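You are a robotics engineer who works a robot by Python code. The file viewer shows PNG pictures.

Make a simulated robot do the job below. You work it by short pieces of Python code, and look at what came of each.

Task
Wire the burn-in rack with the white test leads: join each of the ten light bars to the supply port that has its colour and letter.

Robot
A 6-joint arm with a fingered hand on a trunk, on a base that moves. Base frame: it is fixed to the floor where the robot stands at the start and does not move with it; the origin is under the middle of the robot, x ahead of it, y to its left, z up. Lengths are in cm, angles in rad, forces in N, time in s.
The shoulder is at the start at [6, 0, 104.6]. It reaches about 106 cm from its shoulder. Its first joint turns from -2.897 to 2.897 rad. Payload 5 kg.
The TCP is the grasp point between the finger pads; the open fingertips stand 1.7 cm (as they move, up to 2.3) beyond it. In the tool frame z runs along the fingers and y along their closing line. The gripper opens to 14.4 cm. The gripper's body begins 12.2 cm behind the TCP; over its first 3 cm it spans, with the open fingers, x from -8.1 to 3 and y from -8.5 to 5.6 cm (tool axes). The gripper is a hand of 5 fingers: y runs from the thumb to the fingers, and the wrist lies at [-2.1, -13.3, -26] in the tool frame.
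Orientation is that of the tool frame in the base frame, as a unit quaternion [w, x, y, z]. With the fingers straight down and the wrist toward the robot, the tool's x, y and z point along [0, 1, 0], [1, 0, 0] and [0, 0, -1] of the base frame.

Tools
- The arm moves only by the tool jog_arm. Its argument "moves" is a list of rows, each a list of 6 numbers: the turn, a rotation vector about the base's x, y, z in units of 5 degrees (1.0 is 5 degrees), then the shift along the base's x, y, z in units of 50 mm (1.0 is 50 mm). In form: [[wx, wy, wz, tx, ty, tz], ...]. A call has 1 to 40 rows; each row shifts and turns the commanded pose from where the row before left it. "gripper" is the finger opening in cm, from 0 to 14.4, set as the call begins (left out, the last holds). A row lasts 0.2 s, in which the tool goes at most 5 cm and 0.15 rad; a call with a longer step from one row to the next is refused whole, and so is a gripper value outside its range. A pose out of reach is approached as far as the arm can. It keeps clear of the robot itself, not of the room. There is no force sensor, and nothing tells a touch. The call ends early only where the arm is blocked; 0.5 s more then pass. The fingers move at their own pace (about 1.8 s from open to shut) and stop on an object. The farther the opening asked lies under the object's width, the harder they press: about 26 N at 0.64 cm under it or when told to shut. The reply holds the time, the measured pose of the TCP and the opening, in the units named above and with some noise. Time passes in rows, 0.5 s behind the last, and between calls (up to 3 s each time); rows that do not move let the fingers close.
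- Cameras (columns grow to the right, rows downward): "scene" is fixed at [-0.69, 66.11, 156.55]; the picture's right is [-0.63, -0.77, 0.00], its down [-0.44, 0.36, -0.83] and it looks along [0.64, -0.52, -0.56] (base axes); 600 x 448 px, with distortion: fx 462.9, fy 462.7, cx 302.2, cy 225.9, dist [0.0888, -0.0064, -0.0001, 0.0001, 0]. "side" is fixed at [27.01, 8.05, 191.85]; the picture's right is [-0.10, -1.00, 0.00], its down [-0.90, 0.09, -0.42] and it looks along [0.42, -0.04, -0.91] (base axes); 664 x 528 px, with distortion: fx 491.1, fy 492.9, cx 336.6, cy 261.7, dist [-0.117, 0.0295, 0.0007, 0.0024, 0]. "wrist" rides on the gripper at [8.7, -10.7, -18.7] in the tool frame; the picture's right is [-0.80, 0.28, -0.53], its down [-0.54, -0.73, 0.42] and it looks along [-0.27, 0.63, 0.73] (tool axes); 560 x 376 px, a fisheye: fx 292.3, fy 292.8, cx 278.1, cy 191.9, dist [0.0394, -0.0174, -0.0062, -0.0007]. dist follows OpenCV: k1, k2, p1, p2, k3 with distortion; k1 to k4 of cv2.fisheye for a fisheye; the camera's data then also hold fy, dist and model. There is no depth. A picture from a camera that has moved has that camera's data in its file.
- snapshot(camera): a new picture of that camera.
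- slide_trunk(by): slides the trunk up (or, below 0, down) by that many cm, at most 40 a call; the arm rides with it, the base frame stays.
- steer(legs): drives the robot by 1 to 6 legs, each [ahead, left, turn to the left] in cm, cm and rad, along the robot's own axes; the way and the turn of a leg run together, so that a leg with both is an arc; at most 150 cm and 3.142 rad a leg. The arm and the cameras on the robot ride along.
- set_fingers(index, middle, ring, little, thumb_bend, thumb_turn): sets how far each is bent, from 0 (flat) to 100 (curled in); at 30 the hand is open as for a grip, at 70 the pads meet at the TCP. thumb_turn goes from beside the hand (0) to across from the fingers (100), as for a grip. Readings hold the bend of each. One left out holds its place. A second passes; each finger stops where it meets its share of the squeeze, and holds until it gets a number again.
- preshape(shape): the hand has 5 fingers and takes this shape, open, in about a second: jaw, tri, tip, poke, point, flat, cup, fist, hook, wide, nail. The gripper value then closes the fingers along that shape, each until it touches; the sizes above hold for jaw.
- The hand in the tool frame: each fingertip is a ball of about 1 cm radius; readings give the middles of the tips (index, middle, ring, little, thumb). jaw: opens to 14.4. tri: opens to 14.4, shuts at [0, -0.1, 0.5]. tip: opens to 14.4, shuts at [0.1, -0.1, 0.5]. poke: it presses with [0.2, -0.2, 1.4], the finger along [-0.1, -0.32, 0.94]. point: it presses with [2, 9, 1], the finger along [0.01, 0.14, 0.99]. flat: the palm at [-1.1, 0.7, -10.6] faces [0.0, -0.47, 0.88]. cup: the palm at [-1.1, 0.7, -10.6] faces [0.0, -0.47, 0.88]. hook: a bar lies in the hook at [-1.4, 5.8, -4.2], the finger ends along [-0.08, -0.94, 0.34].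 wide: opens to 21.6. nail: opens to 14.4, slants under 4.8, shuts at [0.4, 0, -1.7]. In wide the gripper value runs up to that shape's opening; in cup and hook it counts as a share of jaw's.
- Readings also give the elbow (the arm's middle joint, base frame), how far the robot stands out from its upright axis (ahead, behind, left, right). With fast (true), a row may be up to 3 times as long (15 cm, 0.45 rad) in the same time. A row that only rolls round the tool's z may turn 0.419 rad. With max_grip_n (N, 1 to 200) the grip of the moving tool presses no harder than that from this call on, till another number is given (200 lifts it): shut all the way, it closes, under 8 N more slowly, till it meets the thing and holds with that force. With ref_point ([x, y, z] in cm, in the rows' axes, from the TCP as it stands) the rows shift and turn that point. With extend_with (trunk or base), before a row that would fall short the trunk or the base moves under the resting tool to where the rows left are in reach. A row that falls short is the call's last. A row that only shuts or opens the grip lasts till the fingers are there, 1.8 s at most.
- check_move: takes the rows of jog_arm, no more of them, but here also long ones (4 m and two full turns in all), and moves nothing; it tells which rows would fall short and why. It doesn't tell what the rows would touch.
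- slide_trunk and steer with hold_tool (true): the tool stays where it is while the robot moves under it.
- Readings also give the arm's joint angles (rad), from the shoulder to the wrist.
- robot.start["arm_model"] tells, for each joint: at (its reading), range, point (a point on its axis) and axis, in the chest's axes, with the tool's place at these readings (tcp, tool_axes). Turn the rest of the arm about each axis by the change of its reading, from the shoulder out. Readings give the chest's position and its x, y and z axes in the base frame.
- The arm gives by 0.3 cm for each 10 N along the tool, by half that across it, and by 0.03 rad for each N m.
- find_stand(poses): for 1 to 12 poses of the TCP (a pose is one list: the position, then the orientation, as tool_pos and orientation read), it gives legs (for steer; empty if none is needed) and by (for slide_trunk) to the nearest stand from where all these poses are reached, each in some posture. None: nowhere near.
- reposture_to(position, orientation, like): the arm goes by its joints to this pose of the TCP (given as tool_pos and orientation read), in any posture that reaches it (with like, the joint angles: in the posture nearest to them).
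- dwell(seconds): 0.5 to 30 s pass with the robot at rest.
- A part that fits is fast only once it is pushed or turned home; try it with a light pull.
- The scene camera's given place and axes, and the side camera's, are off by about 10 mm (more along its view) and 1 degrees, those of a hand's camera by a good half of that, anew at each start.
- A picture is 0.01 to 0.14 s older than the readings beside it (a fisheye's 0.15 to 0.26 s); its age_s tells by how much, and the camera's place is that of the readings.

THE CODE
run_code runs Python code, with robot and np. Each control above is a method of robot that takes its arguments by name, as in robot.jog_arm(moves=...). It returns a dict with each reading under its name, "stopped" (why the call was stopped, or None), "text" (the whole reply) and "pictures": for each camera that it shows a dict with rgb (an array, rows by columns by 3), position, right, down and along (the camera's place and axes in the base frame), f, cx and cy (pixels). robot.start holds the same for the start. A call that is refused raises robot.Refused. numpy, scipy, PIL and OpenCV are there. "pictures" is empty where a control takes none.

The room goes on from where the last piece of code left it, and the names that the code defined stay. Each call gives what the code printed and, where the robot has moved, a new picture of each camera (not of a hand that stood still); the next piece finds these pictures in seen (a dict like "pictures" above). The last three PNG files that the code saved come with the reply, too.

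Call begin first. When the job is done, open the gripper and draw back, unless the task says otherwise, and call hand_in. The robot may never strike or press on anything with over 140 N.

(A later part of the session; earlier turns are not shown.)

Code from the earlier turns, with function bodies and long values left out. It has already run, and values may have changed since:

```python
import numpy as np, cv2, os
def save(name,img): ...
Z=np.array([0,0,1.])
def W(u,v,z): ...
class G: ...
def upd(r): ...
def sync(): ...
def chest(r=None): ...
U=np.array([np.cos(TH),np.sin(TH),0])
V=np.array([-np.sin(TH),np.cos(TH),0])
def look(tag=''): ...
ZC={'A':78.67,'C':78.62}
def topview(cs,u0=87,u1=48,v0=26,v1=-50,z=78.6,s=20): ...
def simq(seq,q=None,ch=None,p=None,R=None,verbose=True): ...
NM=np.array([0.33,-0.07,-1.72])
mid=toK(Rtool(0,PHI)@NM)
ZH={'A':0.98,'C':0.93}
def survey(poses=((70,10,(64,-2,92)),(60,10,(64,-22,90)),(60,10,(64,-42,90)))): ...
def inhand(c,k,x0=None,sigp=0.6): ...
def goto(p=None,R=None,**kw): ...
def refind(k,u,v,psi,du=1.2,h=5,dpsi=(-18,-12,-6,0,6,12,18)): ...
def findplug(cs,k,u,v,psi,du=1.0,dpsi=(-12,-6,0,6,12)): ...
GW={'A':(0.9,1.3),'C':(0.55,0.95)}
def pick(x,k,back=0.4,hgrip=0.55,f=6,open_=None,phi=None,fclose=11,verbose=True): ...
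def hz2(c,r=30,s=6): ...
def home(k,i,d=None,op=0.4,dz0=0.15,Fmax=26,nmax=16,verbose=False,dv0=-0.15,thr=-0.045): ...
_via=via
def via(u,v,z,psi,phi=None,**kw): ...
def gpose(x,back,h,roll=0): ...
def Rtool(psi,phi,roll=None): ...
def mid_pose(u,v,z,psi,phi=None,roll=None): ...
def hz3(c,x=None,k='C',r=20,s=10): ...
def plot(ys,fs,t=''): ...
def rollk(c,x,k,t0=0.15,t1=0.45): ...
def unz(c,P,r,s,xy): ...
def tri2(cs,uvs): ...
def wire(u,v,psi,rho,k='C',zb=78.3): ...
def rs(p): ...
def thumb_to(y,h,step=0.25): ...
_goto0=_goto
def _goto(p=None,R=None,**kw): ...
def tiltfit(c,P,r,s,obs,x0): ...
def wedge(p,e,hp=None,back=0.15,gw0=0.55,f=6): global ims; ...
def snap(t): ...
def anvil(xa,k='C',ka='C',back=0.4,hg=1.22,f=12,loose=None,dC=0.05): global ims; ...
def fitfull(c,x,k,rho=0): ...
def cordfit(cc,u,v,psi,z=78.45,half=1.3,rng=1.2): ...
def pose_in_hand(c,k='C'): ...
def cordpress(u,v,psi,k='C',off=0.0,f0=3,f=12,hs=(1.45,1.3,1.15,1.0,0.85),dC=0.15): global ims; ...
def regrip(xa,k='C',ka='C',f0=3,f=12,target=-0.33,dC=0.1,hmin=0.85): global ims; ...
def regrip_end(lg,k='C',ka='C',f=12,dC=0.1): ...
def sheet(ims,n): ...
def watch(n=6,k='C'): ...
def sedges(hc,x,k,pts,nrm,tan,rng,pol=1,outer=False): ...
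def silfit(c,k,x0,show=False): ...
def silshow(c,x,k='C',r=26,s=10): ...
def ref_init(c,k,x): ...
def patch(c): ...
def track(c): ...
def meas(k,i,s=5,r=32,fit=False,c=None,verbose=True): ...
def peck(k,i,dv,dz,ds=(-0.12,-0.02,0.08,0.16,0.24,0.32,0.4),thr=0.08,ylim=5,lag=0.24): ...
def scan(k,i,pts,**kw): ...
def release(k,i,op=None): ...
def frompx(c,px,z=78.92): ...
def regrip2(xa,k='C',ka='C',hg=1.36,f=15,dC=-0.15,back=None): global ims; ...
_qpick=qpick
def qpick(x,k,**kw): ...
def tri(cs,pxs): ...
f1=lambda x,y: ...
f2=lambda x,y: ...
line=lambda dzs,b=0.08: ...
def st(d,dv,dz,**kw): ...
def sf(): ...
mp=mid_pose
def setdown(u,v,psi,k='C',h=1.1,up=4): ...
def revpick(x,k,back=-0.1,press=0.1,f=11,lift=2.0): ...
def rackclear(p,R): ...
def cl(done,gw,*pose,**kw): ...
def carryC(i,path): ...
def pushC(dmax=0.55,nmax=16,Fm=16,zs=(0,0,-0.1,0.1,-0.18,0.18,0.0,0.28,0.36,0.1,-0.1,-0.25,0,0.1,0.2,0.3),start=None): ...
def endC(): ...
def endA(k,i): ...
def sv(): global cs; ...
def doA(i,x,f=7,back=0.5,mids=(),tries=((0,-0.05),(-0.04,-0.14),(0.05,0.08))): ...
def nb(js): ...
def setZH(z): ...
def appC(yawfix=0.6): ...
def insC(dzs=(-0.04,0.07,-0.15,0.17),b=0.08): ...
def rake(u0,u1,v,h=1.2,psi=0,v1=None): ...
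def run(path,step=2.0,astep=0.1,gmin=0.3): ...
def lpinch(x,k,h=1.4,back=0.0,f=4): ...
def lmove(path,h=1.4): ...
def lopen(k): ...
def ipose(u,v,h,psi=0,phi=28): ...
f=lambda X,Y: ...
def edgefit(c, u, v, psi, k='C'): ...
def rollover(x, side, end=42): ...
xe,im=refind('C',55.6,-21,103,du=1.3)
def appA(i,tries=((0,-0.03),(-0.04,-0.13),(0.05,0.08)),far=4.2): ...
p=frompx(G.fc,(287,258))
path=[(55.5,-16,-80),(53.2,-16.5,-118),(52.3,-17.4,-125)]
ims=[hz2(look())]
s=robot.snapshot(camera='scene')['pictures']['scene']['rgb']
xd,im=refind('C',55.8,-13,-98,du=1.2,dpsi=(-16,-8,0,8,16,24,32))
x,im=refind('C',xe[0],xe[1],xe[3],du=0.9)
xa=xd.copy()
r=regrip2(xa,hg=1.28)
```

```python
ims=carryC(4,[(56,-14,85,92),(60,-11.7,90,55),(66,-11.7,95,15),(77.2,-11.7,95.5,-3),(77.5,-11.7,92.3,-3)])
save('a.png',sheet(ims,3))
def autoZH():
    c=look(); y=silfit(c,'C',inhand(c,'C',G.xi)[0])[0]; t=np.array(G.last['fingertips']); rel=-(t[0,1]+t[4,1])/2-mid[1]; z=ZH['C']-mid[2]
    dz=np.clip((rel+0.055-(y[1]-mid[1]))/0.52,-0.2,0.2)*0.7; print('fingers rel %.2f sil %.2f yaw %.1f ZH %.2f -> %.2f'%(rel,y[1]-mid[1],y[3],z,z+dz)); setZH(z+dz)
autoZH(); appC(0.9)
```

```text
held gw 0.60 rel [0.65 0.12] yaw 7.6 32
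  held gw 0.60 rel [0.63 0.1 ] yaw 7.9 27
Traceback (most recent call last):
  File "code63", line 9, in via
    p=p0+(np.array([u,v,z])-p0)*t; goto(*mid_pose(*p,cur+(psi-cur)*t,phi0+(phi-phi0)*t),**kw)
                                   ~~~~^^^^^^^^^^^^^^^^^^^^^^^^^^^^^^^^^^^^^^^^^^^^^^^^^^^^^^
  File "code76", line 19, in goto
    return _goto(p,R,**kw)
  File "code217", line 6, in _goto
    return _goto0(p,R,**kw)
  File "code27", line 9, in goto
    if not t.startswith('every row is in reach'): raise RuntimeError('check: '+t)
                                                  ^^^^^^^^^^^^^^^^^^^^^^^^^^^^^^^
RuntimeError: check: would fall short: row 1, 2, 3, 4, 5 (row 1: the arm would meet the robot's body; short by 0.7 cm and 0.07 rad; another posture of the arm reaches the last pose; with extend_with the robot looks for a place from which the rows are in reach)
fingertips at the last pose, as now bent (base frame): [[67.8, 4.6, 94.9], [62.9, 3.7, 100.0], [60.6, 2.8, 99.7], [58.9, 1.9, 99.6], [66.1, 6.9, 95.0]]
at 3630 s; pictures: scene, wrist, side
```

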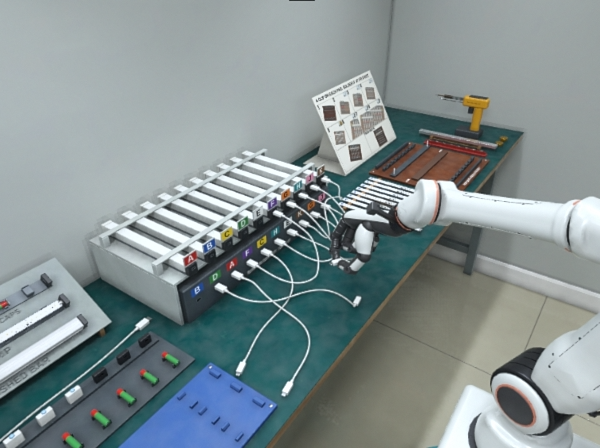

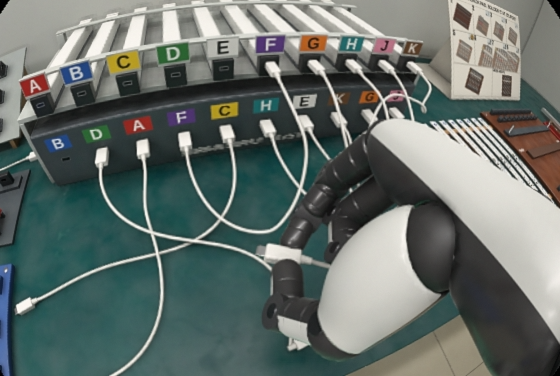

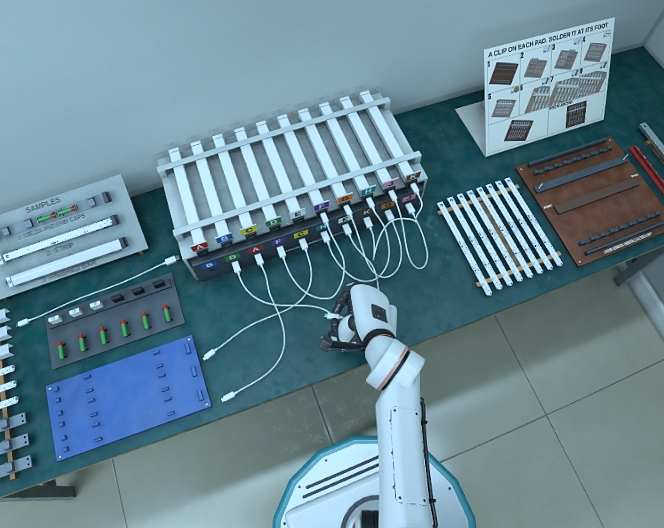

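```python
ims=carryC(4,[(66,-11.7,94,56),(70,-11.7,95.5,20),(77.2,-11.7,95.5,-3),(77.5,-11.7,92.3,-3)])
save('a.png',sheet(ims,3))
def autoZH():
    c=look(); y=silfit(c,'C',inhand(c,'C',G.xi)[0])[0]; t=np.array(G.last['fingertips']); rel=-(t[0,1]+t[4,1])/2-mid[1]; z=ZH['C']-mid[2]
    dz=np.clip((rel+0.055-(y[1]-mid[1]))/0.52,-0.2,0.2)*0.7; print('fingers rel %.2f sil %.2f yaw %.1f ZH %.2f -> %.2f'%(rel,y[1]-mid[1],y[3],z,z+dz)); setZH(z+dz)
autoZH(); appC(0.9)
```

```text
held gw 0.60 rel [0.64 0.18] yaw 6.0 30
  held gw 0.60 rel [0.59 0.1 ] yaw 8.0 22
  held gw 0.60 rel [0.62 0.03] yaw 10.0 27
  held gw 0.60 rel [0.61 0.02] yaw 10.1 26
fingers rel 0.07 sil 0.19 yaw 4.4 ZH 0.23 -> 0.15
inhand [ 0.59 -0.01  0.15  9.43 -0.02  0.17] 23 0.12 gw 0.6
vo 133 off [-0.06  0.04 -0.2 ] [-0.14  0.16 -0.03]
 cmd [-0.5 -0.   0. ] give [-0.09 -0.02  0.01] 133 | gw 0.6 [ 0.55 -0.03  9.28] 0.16 | tip [-0.68  0.01 -0.19]
((16, 4, 9), np.float64(0.15), np.float64(-0.06)) [0.56 0.14 0.15 6.43 0.   0.  ] [0.53, 1.22, -1.58] [0.29, -1.5, -1.79]
 cmd [-0.64  0.02 -0.19] give [-0.08 -0.04  0.  ] 133 | gw 0.6 [0.66 0.14 6.34] 0.04 | tip [-0.55  0.05 -0.2 ]
at 3647 s; pictures: scene, wrist, side, a.png, b.png
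```

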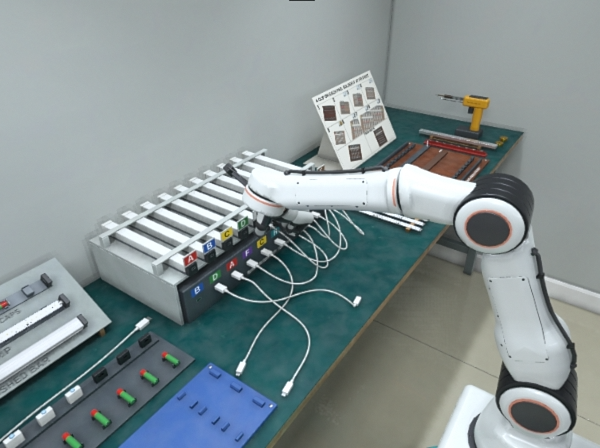

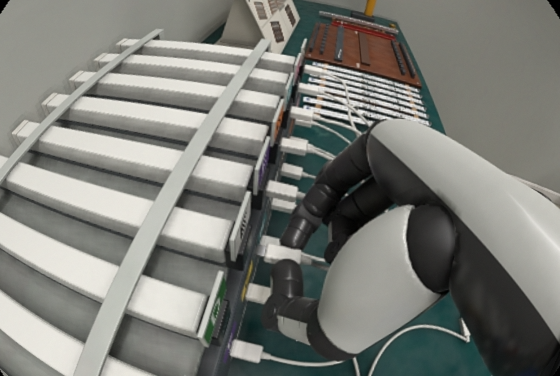

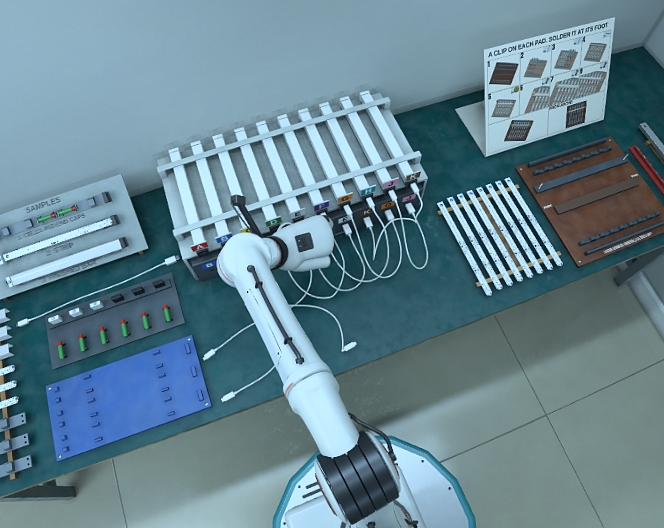

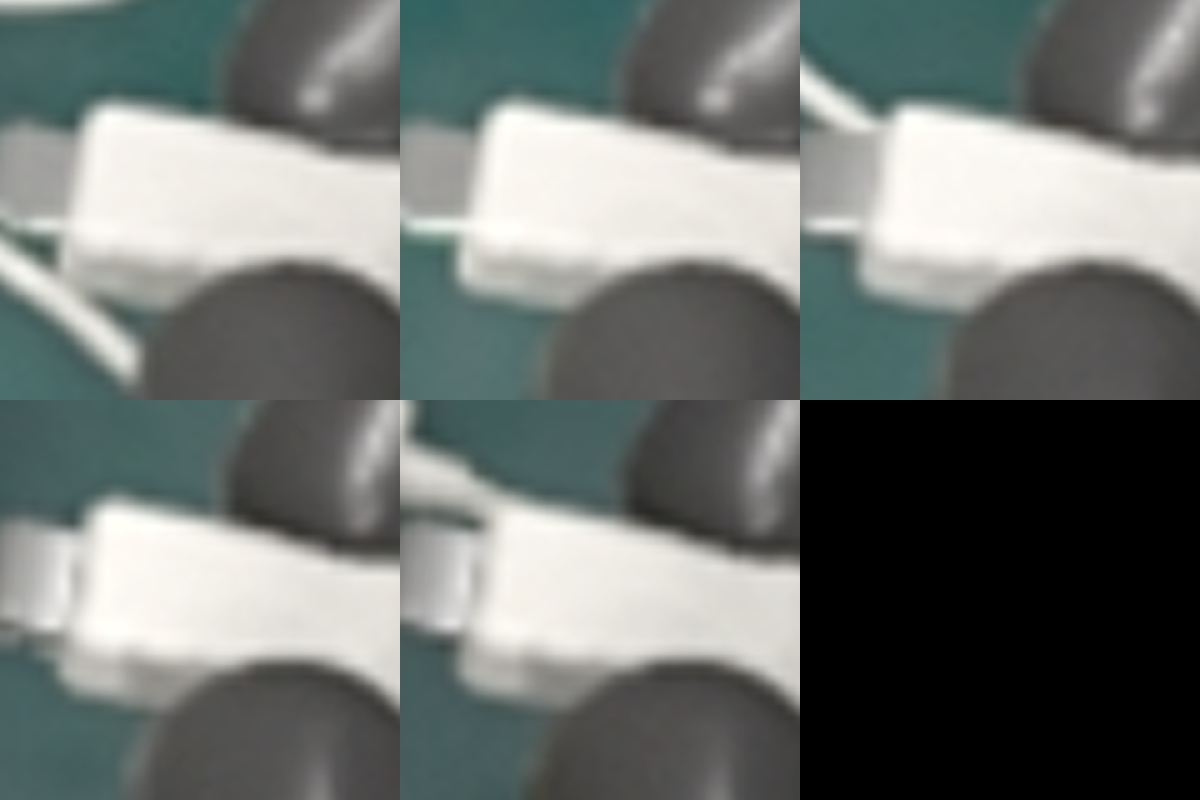

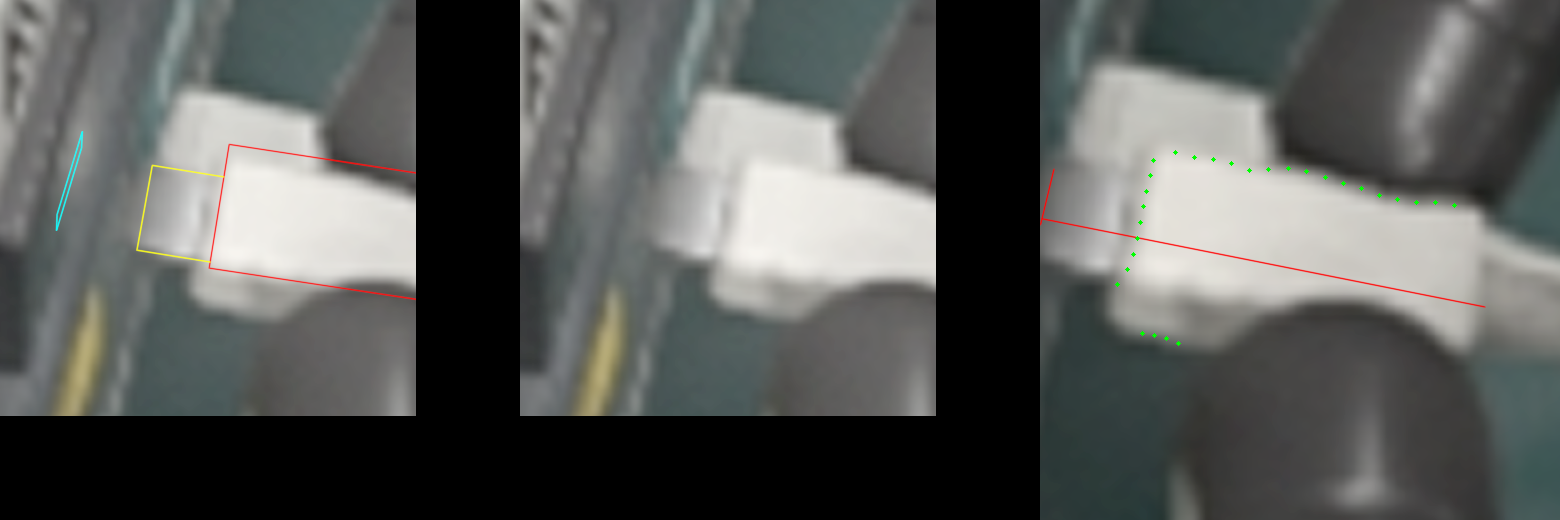

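```python
d=insC(dzs=(-0.02,0.08,-0.13,0.18))
```

```text
peck 0.07 -0.02 hand [0.66 0.14 6.52] -0.12:(-0.12 -0.02 -0.15 y0.0 g-0.01) -0.02:(-0.12 0.04 0.03 y-0.1 g-0.11) 0.08:(-0.03 0.03 -0.02 y-0.2 g-0.12) 0.16:(-0.01 0.08 -0.01 y0.3 g-0.18) 0.24:(0.12 0.05 -0.01 y1.4 g-0.11) 0.32:(0.16 0.06 0.03 y1.3 g-0.15)
True
(0.40 -0.00 0.00) depth 0.17 tip(0.06 0.01) yaw h7.9 w3.0 pos(0.61 0.15) F [6. 3. 2.] 0.59
(0.48 -0.00 0.00) depth 0.21 tip(0.05 -0.00) yaw h7.9 w1.9 pos(0.59 0.15) F [7. 1. 3.] 0.59
(0.56 -0.01 0.00) depth 0.26 tip(0.05 0.01) yaw h8.0 w1.5 pos(0.58 0.15) F [8. 0. 3.] 0.59
(0.64 -0.01 0.00) depth 0.26 tip(0.05 0.01) yaw h8.2 w1.8 pos(0.58 0.15) F [13. -0.  4.] 0.59
(0.68 -0.01 0.00) depth 0.29 tip(0.05 0.02) yaw h7.9 w1.4 pos(0.56 0.15) F [13. -0.  4.] 0.59
(0.72 -0.01 -0.10) depth 0.37 tip(0.08 -0.02) yaw h8.9 w2.4 pos(0.55 0.13) F [ 8. -1.  1.] 0.62
(0.80 0.00 -0.10) depth 0.43 tip(0.04 0.03) yaw h8.1 w1.6 pos(0.53 0.14) F [ 8.  1. -1.] 0.62
(0.88 -0.00 -0.10) depth 0.48 tip(0.08 0.01) yaw h8.4 w1.9 pos(0.53 0.14) F [10. -2. -0.] 0.66
(0.96 0.01 -0.10) depth 0.61 tip(0.08 -0.03) yaw h8.7 w2.3 pos(0.53 0.13) F [ 8. -1.  1.] 0.67
pp [ 0.96  0.01 -0.1  -2.02]
at 3657 s; pictures: scene, wrist, side, a.png
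```

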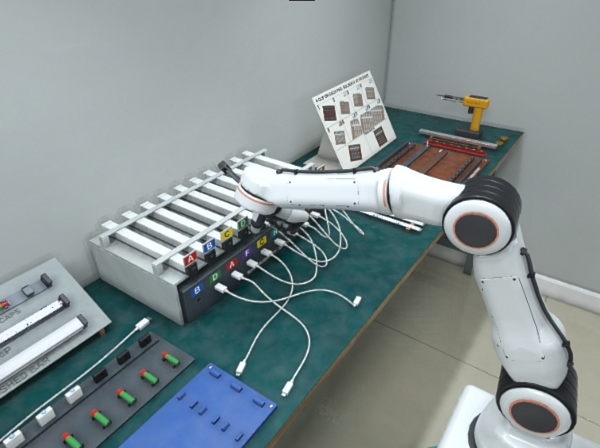

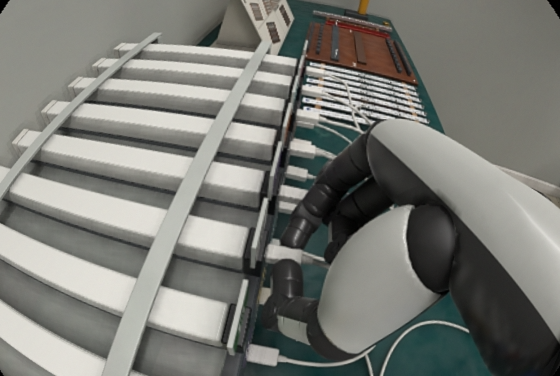

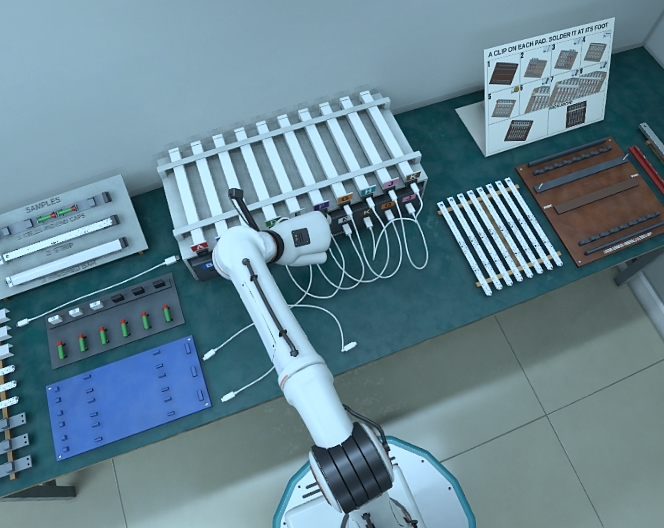

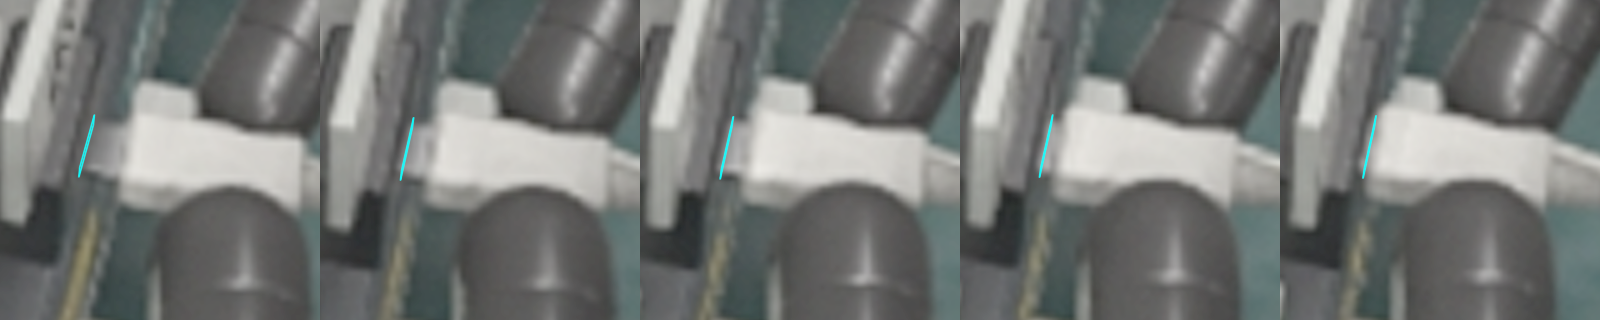

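```python
def endC():
    k,i=G.cur; d,dv,dz,yw=G.pp; g=G.m['give']; ims=[st(d+g[0],dv+g[1]*0.5,dz+g[2]*0.5,yaw=yw*0.7)]
    ims.append(release(k,i)); ims+=home(k,i,op=0.2,dz0=0.15,dv0=-0.05,Fmax=23,nmax=9); return [cv2.resize(a,(320,320)) for a in ims]
ims=endC(); save('a.png',sheet(ims,5))
goto(G.cp+3*Z-1*U,step=1.5); via(68,-6,101,10,step=2.5,grip=2.6,force=20)
print({k:G.last[k] for k in G.last if k not in ('pictures','text')})
```

```text
(0.83 0.02 -0.09) depth 0.66 tip(0.07 -0.06) yaw h8.8 w2.4 pos(0.53 0.13) F [-3.  0.  0.] 0.66
released C 4 [  0.03   0.13   0.   -11.62   0.42  -0.1 ] 24 0.53 loc 17
 gw 0.0 mid [-3.78  0.09  0.24] off [ 0.1   0.08 -0.23] F [0. 0. 0.] plug [-0.04  0.08 -1.69 -1.18] 39
home [(13, -0.04, -3), (21, -0.05, -3), (18, -0.04, -3), (25, -0.03, -3)]
 gw 1.19 mid [-4.73 -0.15  2.66] off [ 0.04  0.04 -0.43] F [0. 0. 0.] plug [-0.04 -0.02  1.39 -1.01] 43
HOMED C 4 [-0.04 -0.02  1.39 -1.01]
{'stopped': None, 't': 3675.2, 'tool_pos': [67.81, 11.92, 99.26], 'orientation': [-0.053, 0.947, 0.21, 0.237], 'grip_width': 2.43, 'shape': 'nail', 'bend': [72.0, 93.0, 95.0, 96.0, 48.0, 100.0], 'fingertips': [[0.26, 2.28, -1.68], [-1.14, -0.47, -6.72], [-3.55, -0.94, -7.92], [-5.21, -1.16, -8.85], [0.34, -2.39, -1.75]], 'joint angles': [-0.216, -0.185, 0.0, 1.85, -1.134, 1.367, 1.614], 'elbow': [13.46, -1.91, 121.21], "joints allow a turn about the tool's z of": [2.618, -0.873], 'trunk travel left (down, up)': [-26.5, 32.5], 'robot x, y, heading': [9.57, -2.03, 0.287], 'stands out': [61.1, 31.9, 31.9, 31.9], 'chest position': [9.71, -2.32, 85.62], 'chest axes': [[0.9599, 0.2803, -0.0005], [-0.2803, 0.9599, -0.0005], [0.0004, 0.0006, 1.0]]}
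at 3675 s; pictures: scene, wrist, side, a.png
```

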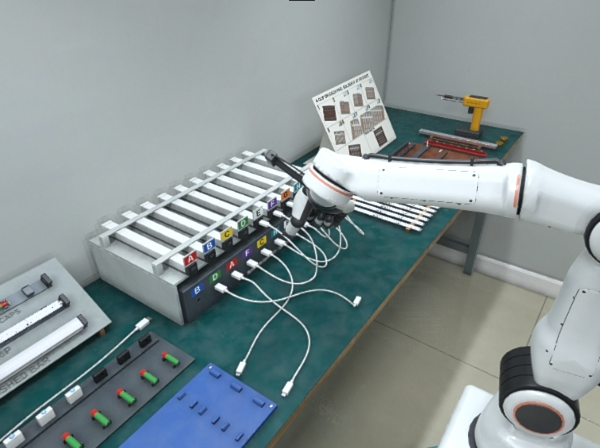

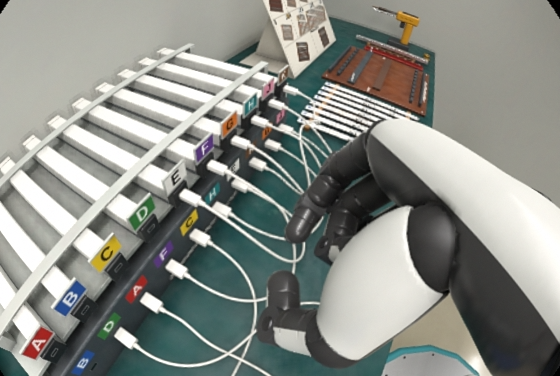

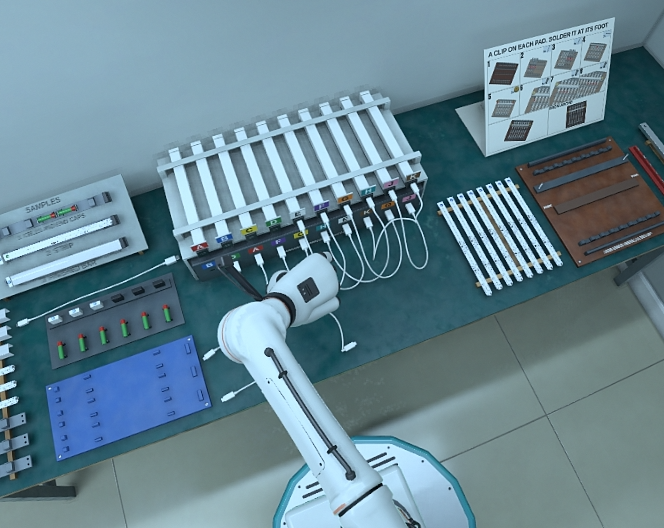

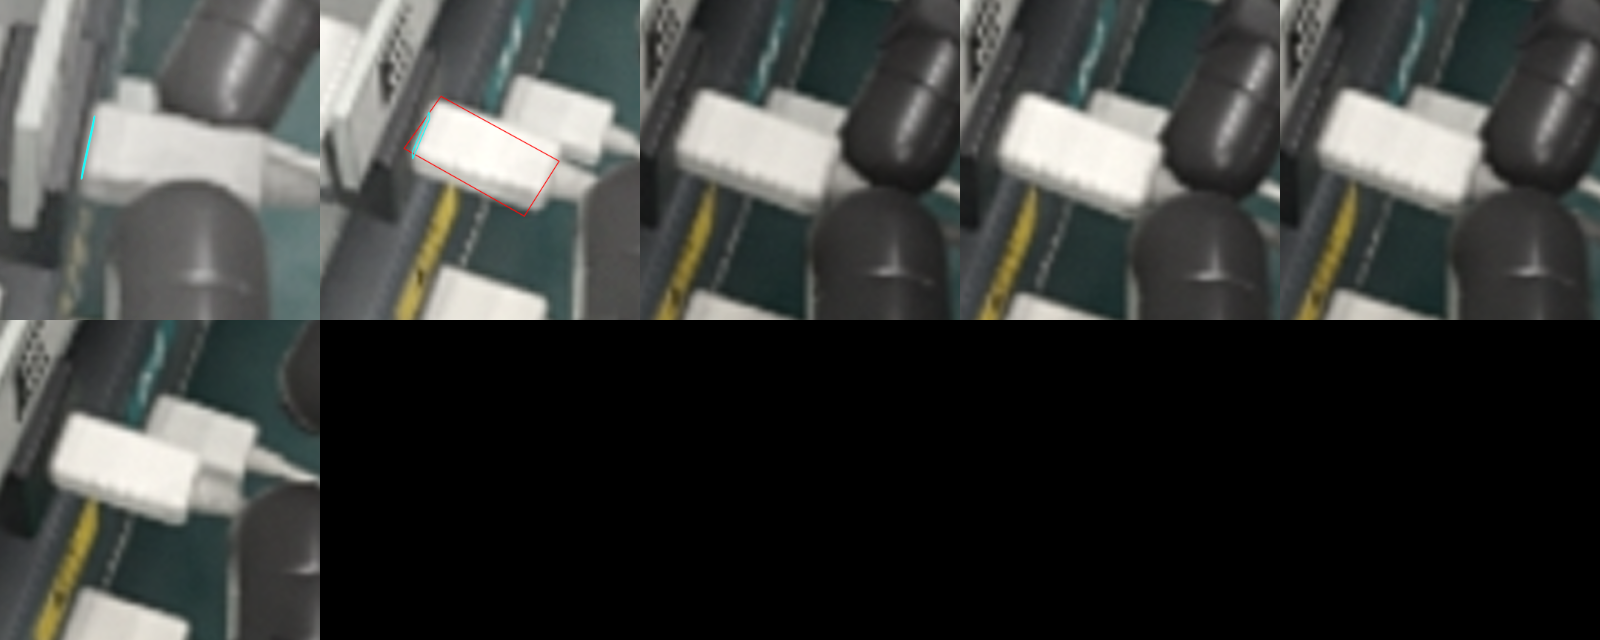

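```python
import inspect
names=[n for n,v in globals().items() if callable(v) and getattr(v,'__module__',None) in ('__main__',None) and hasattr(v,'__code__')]
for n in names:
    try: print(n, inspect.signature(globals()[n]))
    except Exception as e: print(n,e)
```

```text
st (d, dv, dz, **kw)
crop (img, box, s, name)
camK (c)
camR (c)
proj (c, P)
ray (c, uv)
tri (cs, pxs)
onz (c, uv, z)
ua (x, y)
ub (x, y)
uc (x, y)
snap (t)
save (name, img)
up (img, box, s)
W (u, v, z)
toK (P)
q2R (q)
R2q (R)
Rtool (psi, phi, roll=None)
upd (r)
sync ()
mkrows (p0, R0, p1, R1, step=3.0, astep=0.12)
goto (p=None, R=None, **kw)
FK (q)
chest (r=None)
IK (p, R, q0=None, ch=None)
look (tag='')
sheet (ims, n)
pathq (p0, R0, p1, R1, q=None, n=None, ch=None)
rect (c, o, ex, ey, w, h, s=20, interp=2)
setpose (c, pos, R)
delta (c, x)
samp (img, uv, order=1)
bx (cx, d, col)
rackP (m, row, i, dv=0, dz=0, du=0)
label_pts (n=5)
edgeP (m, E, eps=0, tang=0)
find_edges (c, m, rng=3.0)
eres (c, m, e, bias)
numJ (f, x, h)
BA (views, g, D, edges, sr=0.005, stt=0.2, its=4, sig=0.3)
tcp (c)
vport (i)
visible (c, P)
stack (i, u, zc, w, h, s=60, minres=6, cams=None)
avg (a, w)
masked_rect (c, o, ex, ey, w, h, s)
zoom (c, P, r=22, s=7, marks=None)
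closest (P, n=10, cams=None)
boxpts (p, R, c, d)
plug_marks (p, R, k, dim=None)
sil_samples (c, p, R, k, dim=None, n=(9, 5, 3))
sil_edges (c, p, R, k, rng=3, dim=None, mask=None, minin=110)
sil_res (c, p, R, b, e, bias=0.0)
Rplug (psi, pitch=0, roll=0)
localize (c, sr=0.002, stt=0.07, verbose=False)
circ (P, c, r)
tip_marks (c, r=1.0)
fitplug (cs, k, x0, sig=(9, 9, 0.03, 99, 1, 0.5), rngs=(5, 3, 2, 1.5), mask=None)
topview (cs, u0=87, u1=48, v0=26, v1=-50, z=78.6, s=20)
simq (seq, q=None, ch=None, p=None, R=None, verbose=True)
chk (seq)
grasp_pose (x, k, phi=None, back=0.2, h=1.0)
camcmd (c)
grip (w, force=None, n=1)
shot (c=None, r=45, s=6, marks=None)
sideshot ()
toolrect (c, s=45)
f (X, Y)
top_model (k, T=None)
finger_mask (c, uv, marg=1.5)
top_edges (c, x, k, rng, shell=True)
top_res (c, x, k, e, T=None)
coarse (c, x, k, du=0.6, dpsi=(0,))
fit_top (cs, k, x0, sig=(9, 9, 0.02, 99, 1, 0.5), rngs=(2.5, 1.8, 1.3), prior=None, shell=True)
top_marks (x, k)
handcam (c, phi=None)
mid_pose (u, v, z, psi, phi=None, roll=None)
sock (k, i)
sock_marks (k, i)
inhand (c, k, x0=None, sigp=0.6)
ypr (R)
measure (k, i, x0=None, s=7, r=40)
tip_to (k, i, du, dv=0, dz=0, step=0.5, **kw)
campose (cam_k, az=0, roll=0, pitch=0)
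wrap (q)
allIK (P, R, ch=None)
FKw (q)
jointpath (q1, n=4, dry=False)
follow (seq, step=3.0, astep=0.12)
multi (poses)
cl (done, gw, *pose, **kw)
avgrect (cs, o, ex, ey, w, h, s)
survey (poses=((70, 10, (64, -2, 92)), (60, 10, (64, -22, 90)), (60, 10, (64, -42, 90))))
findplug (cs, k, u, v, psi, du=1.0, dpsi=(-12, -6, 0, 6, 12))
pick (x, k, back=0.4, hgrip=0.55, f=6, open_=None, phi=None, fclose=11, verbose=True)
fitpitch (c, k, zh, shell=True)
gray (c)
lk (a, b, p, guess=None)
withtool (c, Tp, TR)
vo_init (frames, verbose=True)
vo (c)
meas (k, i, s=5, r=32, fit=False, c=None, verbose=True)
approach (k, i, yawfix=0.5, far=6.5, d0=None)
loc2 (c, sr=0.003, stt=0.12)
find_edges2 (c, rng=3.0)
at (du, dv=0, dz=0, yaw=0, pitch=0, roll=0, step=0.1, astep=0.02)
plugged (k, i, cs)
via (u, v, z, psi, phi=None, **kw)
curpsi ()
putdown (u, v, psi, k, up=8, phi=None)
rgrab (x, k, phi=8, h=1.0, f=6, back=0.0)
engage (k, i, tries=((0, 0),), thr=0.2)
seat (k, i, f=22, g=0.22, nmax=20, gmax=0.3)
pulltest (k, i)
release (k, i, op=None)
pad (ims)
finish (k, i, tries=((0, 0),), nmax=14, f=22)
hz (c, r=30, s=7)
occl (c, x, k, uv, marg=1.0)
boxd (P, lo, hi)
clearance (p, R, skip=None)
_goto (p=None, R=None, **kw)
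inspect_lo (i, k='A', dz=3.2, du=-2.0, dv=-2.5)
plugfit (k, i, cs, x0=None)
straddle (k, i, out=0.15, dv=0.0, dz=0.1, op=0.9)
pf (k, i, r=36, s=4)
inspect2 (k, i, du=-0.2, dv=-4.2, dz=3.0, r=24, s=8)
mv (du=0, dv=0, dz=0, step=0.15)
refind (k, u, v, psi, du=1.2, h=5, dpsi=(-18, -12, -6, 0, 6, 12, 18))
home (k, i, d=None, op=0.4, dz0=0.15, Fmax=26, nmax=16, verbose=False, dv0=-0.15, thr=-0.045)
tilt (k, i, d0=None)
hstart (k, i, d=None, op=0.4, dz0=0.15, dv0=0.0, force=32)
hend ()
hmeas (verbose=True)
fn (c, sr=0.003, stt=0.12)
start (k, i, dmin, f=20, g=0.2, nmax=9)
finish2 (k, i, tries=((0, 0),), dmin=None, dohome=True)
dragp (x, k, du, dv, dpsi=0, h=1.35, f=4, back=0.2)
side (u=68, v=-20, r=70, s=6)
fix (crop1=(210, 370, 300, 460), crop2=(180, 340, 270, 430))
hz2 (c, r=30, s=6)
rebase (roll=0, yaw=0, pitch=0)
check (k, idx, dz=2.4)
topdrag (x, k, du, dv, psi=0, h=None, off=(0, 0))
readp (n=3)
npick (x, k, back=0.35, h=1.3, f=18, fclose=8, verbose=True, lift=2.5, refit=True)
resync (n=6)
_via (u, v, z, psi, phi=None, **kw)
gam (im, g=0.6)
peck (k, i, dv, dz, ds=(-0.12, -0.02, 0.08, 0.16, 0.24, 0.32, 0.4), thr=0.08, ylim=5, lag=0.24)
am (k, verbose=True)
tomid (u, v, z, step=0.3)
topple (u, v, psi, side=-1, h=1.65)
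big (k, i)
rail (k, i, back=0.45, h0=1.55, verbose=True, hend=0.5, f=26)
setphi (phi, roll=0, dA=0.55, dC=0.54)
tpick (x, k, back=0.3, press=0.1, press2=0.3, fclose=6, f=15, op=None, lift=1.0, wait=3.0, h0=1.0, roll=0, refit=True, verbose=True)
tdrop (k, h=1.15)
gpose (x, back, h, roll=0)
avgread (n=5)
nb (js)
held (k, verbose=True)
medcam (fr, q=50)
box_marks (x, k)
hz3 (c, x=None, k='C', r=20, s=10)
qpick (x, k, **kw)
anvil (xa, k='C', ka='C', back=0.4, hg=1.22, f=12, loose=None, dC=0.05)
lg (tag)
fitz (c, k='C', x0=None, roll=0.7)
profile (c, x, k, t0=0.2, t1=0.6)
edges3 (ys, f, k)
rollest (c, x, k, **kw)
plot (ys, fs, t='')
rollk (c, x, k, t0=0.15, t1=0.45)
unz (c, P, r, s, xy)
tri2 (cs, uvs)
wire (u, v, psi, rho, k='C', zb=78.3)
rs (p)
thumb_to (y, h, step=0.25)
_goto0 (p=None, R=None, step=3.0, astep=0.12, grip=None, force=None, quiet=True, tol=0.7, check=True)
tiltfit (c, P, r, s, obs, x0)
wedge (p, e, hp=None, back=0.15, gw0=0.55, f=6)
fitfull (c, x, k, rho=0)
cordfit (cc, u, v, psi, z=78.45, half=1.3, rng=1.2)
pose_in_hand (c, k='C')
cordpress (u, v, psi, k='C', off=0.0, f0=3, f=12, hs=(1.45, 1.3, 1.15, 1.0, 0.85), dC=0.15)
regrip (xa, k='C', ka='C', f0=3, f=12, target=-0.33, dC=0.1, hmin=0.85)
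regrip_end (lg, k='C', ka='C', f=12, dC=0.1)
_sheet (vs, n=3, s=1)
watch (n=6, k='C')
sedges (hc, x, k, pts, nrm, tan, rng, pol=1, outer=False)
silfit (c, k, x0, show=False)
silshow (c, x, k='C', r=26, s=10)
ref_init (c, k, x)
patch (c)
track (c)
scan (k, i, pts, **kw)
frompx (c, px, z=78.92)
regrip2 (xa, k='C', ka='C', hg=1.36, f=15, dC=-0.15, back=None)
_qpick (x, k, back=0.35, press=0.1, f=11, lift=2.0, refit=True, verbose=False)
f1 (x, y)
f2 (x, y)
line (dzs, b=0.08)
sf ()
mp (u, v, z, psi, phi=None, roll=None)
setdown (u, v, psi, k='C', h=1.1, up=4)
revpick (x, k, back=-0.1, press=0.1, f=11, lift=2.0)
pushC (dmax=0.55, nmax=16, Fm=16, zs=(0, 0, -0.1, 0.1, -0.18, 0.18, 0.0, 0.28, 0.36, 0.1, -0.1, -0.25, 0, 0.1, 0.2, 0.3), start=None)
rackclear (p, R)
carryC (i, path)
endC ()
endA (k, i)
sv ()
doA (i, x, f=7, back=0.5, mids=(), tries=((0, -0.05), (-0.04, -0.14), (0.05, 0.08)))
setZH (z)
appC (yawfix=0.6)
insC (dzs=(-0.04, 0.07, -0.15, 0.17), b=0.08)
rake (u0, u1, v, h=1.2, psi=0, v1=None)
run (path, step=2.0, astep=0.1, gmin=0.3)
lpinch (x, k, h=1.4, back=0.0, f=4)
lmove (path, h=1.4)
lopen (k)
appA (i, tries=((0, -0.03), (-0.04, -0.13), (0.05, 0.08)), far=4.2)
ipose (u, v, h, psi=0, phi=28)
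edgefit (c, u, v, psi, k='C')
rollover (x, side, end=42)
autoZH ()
at 3675 s; pictures: none, as the robot has not moved
```

```python
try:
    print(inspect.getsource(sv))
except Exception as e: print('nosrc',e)
import dis
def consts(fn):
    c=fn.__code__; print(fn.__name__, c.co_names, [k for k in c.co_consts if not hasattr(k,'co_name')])
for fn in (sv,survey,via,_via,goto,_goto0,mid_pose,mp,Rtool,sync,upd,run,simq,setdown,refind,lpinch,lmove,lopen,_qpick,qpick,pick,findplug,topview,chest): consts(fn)
print(vars(G).keys())
r=robot.snapshot(camera='scene'); save('a',r['pictures']['scene']['rgb'])
r=robot.snapshot(camera='side'); save('b',r['pictures']['side']['rgb'])
print({k:v for k,v in r.items() if k not in('pictures','text')})
```

```text
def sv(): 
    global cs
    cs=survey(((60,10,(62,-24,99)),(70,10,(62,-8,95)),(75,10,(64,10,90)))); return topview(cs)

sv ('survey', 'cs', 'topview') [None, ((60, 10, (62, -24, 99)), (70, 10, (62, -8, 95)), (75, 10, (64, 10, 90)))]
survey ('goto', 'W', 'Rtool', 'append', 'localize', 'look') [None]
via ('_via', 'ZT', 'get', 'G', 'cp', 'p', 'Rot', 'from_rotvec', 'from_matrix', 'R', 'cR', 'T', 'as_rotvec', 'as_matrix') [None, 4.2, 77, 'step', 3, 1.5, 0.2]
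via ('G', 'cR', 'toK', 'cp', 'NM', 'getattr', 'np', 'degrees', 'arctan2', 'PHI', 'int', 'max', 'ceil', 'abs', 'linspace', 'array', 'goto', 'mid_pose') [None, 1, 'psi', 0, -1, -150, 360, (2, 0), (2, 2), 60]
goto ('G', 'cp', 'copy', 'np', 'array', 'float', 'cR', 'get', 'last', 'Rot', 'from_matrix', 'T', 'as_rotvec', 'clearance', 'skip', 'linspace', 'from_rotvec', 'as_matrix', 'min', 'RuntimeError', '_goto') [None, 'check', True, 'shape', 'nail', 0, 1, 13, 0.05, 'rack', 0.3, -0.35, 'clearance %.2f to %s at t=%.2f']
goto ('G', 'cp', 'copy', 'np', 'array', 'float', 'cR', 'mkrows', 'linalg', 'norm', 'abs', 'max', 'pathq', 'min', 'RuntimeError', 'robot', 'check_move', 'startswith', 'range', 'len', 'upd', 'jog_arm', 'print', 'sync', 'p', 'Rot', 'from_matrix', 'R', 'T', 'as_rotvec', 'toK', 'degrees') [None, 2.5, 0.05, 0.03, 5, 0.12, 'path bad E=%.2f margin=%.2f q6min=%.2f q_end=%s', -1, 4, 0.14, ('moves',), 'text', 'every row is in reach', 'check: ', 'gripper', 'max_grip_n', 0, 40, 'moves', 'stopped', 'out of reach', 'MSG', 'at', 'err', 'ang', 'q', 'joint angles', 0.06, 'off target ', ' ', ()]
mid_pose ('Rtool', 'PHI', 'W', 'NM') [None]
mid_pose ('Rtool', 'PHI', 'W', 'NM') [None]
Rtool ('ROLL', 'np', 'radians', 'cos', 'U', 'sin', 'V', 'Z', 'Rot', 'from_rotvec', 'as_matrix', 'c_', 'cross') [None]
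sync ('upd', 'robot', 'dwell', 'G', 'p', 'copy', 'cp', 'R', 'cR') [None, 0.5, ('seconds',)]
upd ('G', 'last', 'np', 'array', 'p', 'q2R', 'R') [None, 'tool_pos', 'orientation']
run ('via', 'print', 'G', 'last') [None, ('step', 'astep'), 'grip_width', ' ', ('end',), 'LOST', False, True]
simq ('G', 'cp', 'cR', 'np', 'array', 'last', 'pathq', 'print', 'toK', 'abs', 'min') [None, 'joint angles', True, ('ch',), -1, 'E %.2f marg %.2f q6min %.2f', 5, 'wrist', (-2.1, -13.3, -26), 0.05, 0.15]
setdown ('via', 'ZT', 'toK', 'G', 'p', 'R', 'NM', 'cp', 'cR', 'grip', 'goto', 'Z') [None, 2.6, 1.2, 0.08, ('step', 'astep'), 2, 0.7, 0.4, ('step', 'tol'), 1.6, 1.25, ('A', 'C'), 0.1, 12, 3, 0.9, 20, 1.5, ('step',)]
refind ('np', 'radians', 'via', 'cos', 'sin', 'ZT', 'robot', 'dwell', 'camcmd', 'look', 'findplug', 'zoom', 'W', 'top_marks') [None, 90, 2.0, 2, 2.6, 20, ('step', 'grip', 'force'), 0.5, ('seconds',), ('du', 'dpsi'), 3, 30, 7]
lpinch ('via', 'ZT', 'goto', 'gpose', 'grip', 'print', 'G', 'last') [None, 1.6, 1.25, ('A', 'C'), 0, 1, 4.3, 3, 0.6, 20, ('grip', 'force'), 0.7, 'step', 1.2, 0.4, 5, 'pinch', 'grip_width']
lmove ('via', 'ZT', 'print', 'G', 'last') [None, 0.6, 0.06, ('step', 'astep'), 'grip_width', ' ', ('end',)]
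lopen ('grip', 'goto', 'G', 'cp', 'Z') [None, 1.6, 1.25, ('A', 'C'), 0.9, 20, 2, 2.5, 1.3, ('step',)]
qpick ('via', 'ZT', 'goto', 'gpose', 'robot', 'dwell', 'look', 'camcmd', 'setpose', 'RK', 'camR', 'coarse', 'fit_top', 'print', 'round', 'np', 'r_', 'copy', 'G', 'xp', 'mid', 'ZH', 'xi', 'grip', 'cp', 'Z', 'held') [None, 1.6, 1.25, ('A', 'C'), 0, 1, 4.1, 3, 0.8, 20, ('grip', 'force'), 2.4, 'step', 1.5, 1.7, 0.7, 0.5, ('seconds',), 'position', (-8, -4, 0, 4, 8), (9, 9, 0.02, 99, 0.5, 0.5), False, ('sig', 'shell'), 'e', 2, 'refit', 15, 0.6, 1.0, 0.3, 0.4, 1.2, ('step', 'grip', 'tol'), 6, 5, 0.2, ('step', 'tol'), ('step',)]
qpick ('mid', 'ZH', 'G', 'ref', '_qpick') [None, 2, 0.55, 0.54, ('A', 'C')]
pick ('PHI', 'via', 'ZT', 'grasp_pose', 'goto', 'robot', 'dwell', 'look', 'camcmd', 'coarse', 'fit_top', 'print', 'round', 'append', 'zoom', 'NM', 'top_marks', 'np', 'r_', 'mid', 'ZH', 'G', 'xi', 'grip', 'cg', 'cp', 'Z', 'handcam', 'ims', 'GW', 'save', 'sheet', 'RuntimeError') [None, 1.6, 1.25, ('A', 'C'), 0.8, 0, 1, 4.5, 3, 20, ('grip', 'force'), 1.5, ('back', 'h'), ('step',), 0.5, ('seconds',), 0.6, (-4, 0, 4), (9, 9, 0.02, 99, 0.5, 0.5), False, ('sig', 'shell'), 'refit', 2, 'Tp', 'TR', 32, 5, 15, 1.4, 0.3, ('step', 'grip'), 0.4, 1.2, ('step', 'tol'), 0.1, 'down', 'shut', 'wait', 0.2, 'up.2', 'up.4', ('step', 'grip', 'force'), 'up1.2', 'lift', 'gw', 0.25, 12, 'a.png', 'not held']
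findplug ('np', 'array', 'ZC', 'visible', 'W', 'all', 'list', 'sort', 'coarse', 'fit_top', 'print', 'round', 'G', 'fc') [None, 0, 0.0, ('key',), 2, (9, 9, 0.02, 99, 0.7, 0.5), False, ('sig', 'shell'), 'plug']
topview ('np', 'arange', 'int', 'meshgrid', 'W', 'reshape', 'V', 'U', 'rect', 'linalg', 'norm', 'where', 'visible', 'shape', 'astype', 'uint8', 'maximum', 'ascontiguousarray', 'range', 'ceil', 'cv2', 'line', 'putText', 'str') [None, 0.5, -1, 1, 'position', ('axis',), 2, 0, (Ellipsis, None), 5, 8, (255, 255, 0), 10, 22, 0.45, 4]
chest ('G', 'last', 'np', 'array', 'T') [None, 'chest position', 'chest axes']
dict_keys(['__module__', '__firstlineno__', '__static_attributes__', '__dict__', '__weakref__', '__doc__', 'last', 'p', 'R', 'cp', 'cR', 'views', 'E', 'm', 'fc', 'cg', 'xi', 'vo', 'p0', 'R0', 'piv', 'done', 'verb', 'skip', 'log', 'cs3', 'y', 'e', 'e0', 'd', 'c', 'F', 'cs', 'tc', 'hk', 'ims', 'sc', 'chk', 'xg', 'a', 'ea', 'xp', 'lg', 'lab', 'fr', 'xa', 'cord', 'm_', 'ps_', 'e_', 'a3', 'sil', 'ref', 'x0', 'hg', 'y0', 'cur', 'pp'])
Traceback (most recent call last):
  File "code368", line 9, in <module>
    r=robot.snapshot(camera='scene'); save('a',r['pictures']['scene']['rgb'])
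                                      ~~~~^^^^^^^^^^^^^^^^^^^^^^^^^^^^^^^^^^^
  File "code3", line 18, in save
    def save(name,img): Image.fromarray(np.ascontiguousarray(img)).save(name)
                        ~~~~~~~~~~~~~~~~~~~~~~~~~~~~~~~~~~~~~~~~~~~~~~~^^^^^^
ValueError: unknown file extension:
at 3675 s; pictures: none, as the robot has not moved
```

```python
r=robot.snapshot(camera='scene'); save('a.png',r['pictures']['scene']['rgb'])
r=robot.snapshot(camera='side'); save('b.png',r['pictures']['side']['rgb'])
print({k:v for k,v in G.last.items() if k not in('pictures','text')})
```

```text
{'stopped': None, 't': 3675.2, 'tool_pos': [67.81, 11.92, 99.26], 'orientation': [-0.053, 0.947, 0.21, 0.237], 'grip_width': 2.43, 'shape': 'nail', 'bend': [72.0, 93.0, 95.0, 96.0, 48.0, 100.0], 'fingertips': [[0.26, 2.28, -1.68], [-1.14, -0.47, -6.72], [-3.55, -0.94, -7.92], [-5.21, -1.16, -8.85], [0.34, -2.39, -1.75]], 'joint angles': [-0.216, -0.185, 0.0, 1.85, -1.134, 1.367, 1.614], 'elbow': [13.46, -1.91, 121.21], "joints allow a turn about the tool's z of": [2.618, -0.873], 'trunk travel left (down, up)': [-26.5, 32.5], 'robot x, y, heading': [9.57, -2.03, 0.287], 'stands out': [61.1, 31.9, 31.9, 31.9], 'chest position': [9.71, -2.32, 85.62], 'chest axes': [[0.9599, 0.2803, -0.0005], [-0.2803, 0.9599, -0.0005], [0.0004, 0.0006, 1.0]]}
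at 3675 s; pictures: a.png, b.png
```

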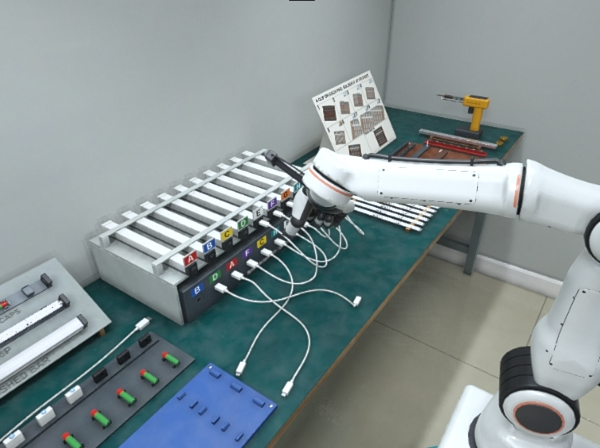

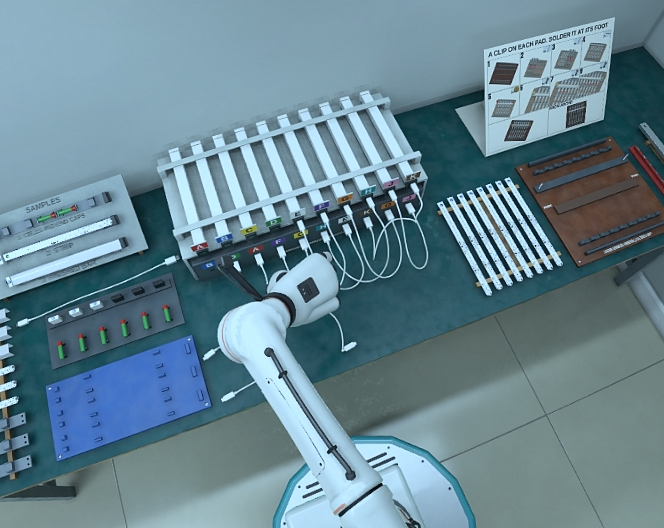

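```python
print(U,V,W(0,0,0),NM,mid,ZH,GW,ZC)
```

```text
[0.966 0.258 0.   ] [-0.258  0.966  0.   ] [0. 0. 0.] [ 0.33 -0.07 -1.72] [-0.516  0.07   1.674] {'A': np.float64(1.1235954754366984), 'C': np.float64(1.8198109739835435)} {'A': (0.9, 1.3), 'C': (0.55, 0.95)} {'A': 78.67, 'C': 78.62}
at 3675 s; pictures: none, as the robot has not moved
```

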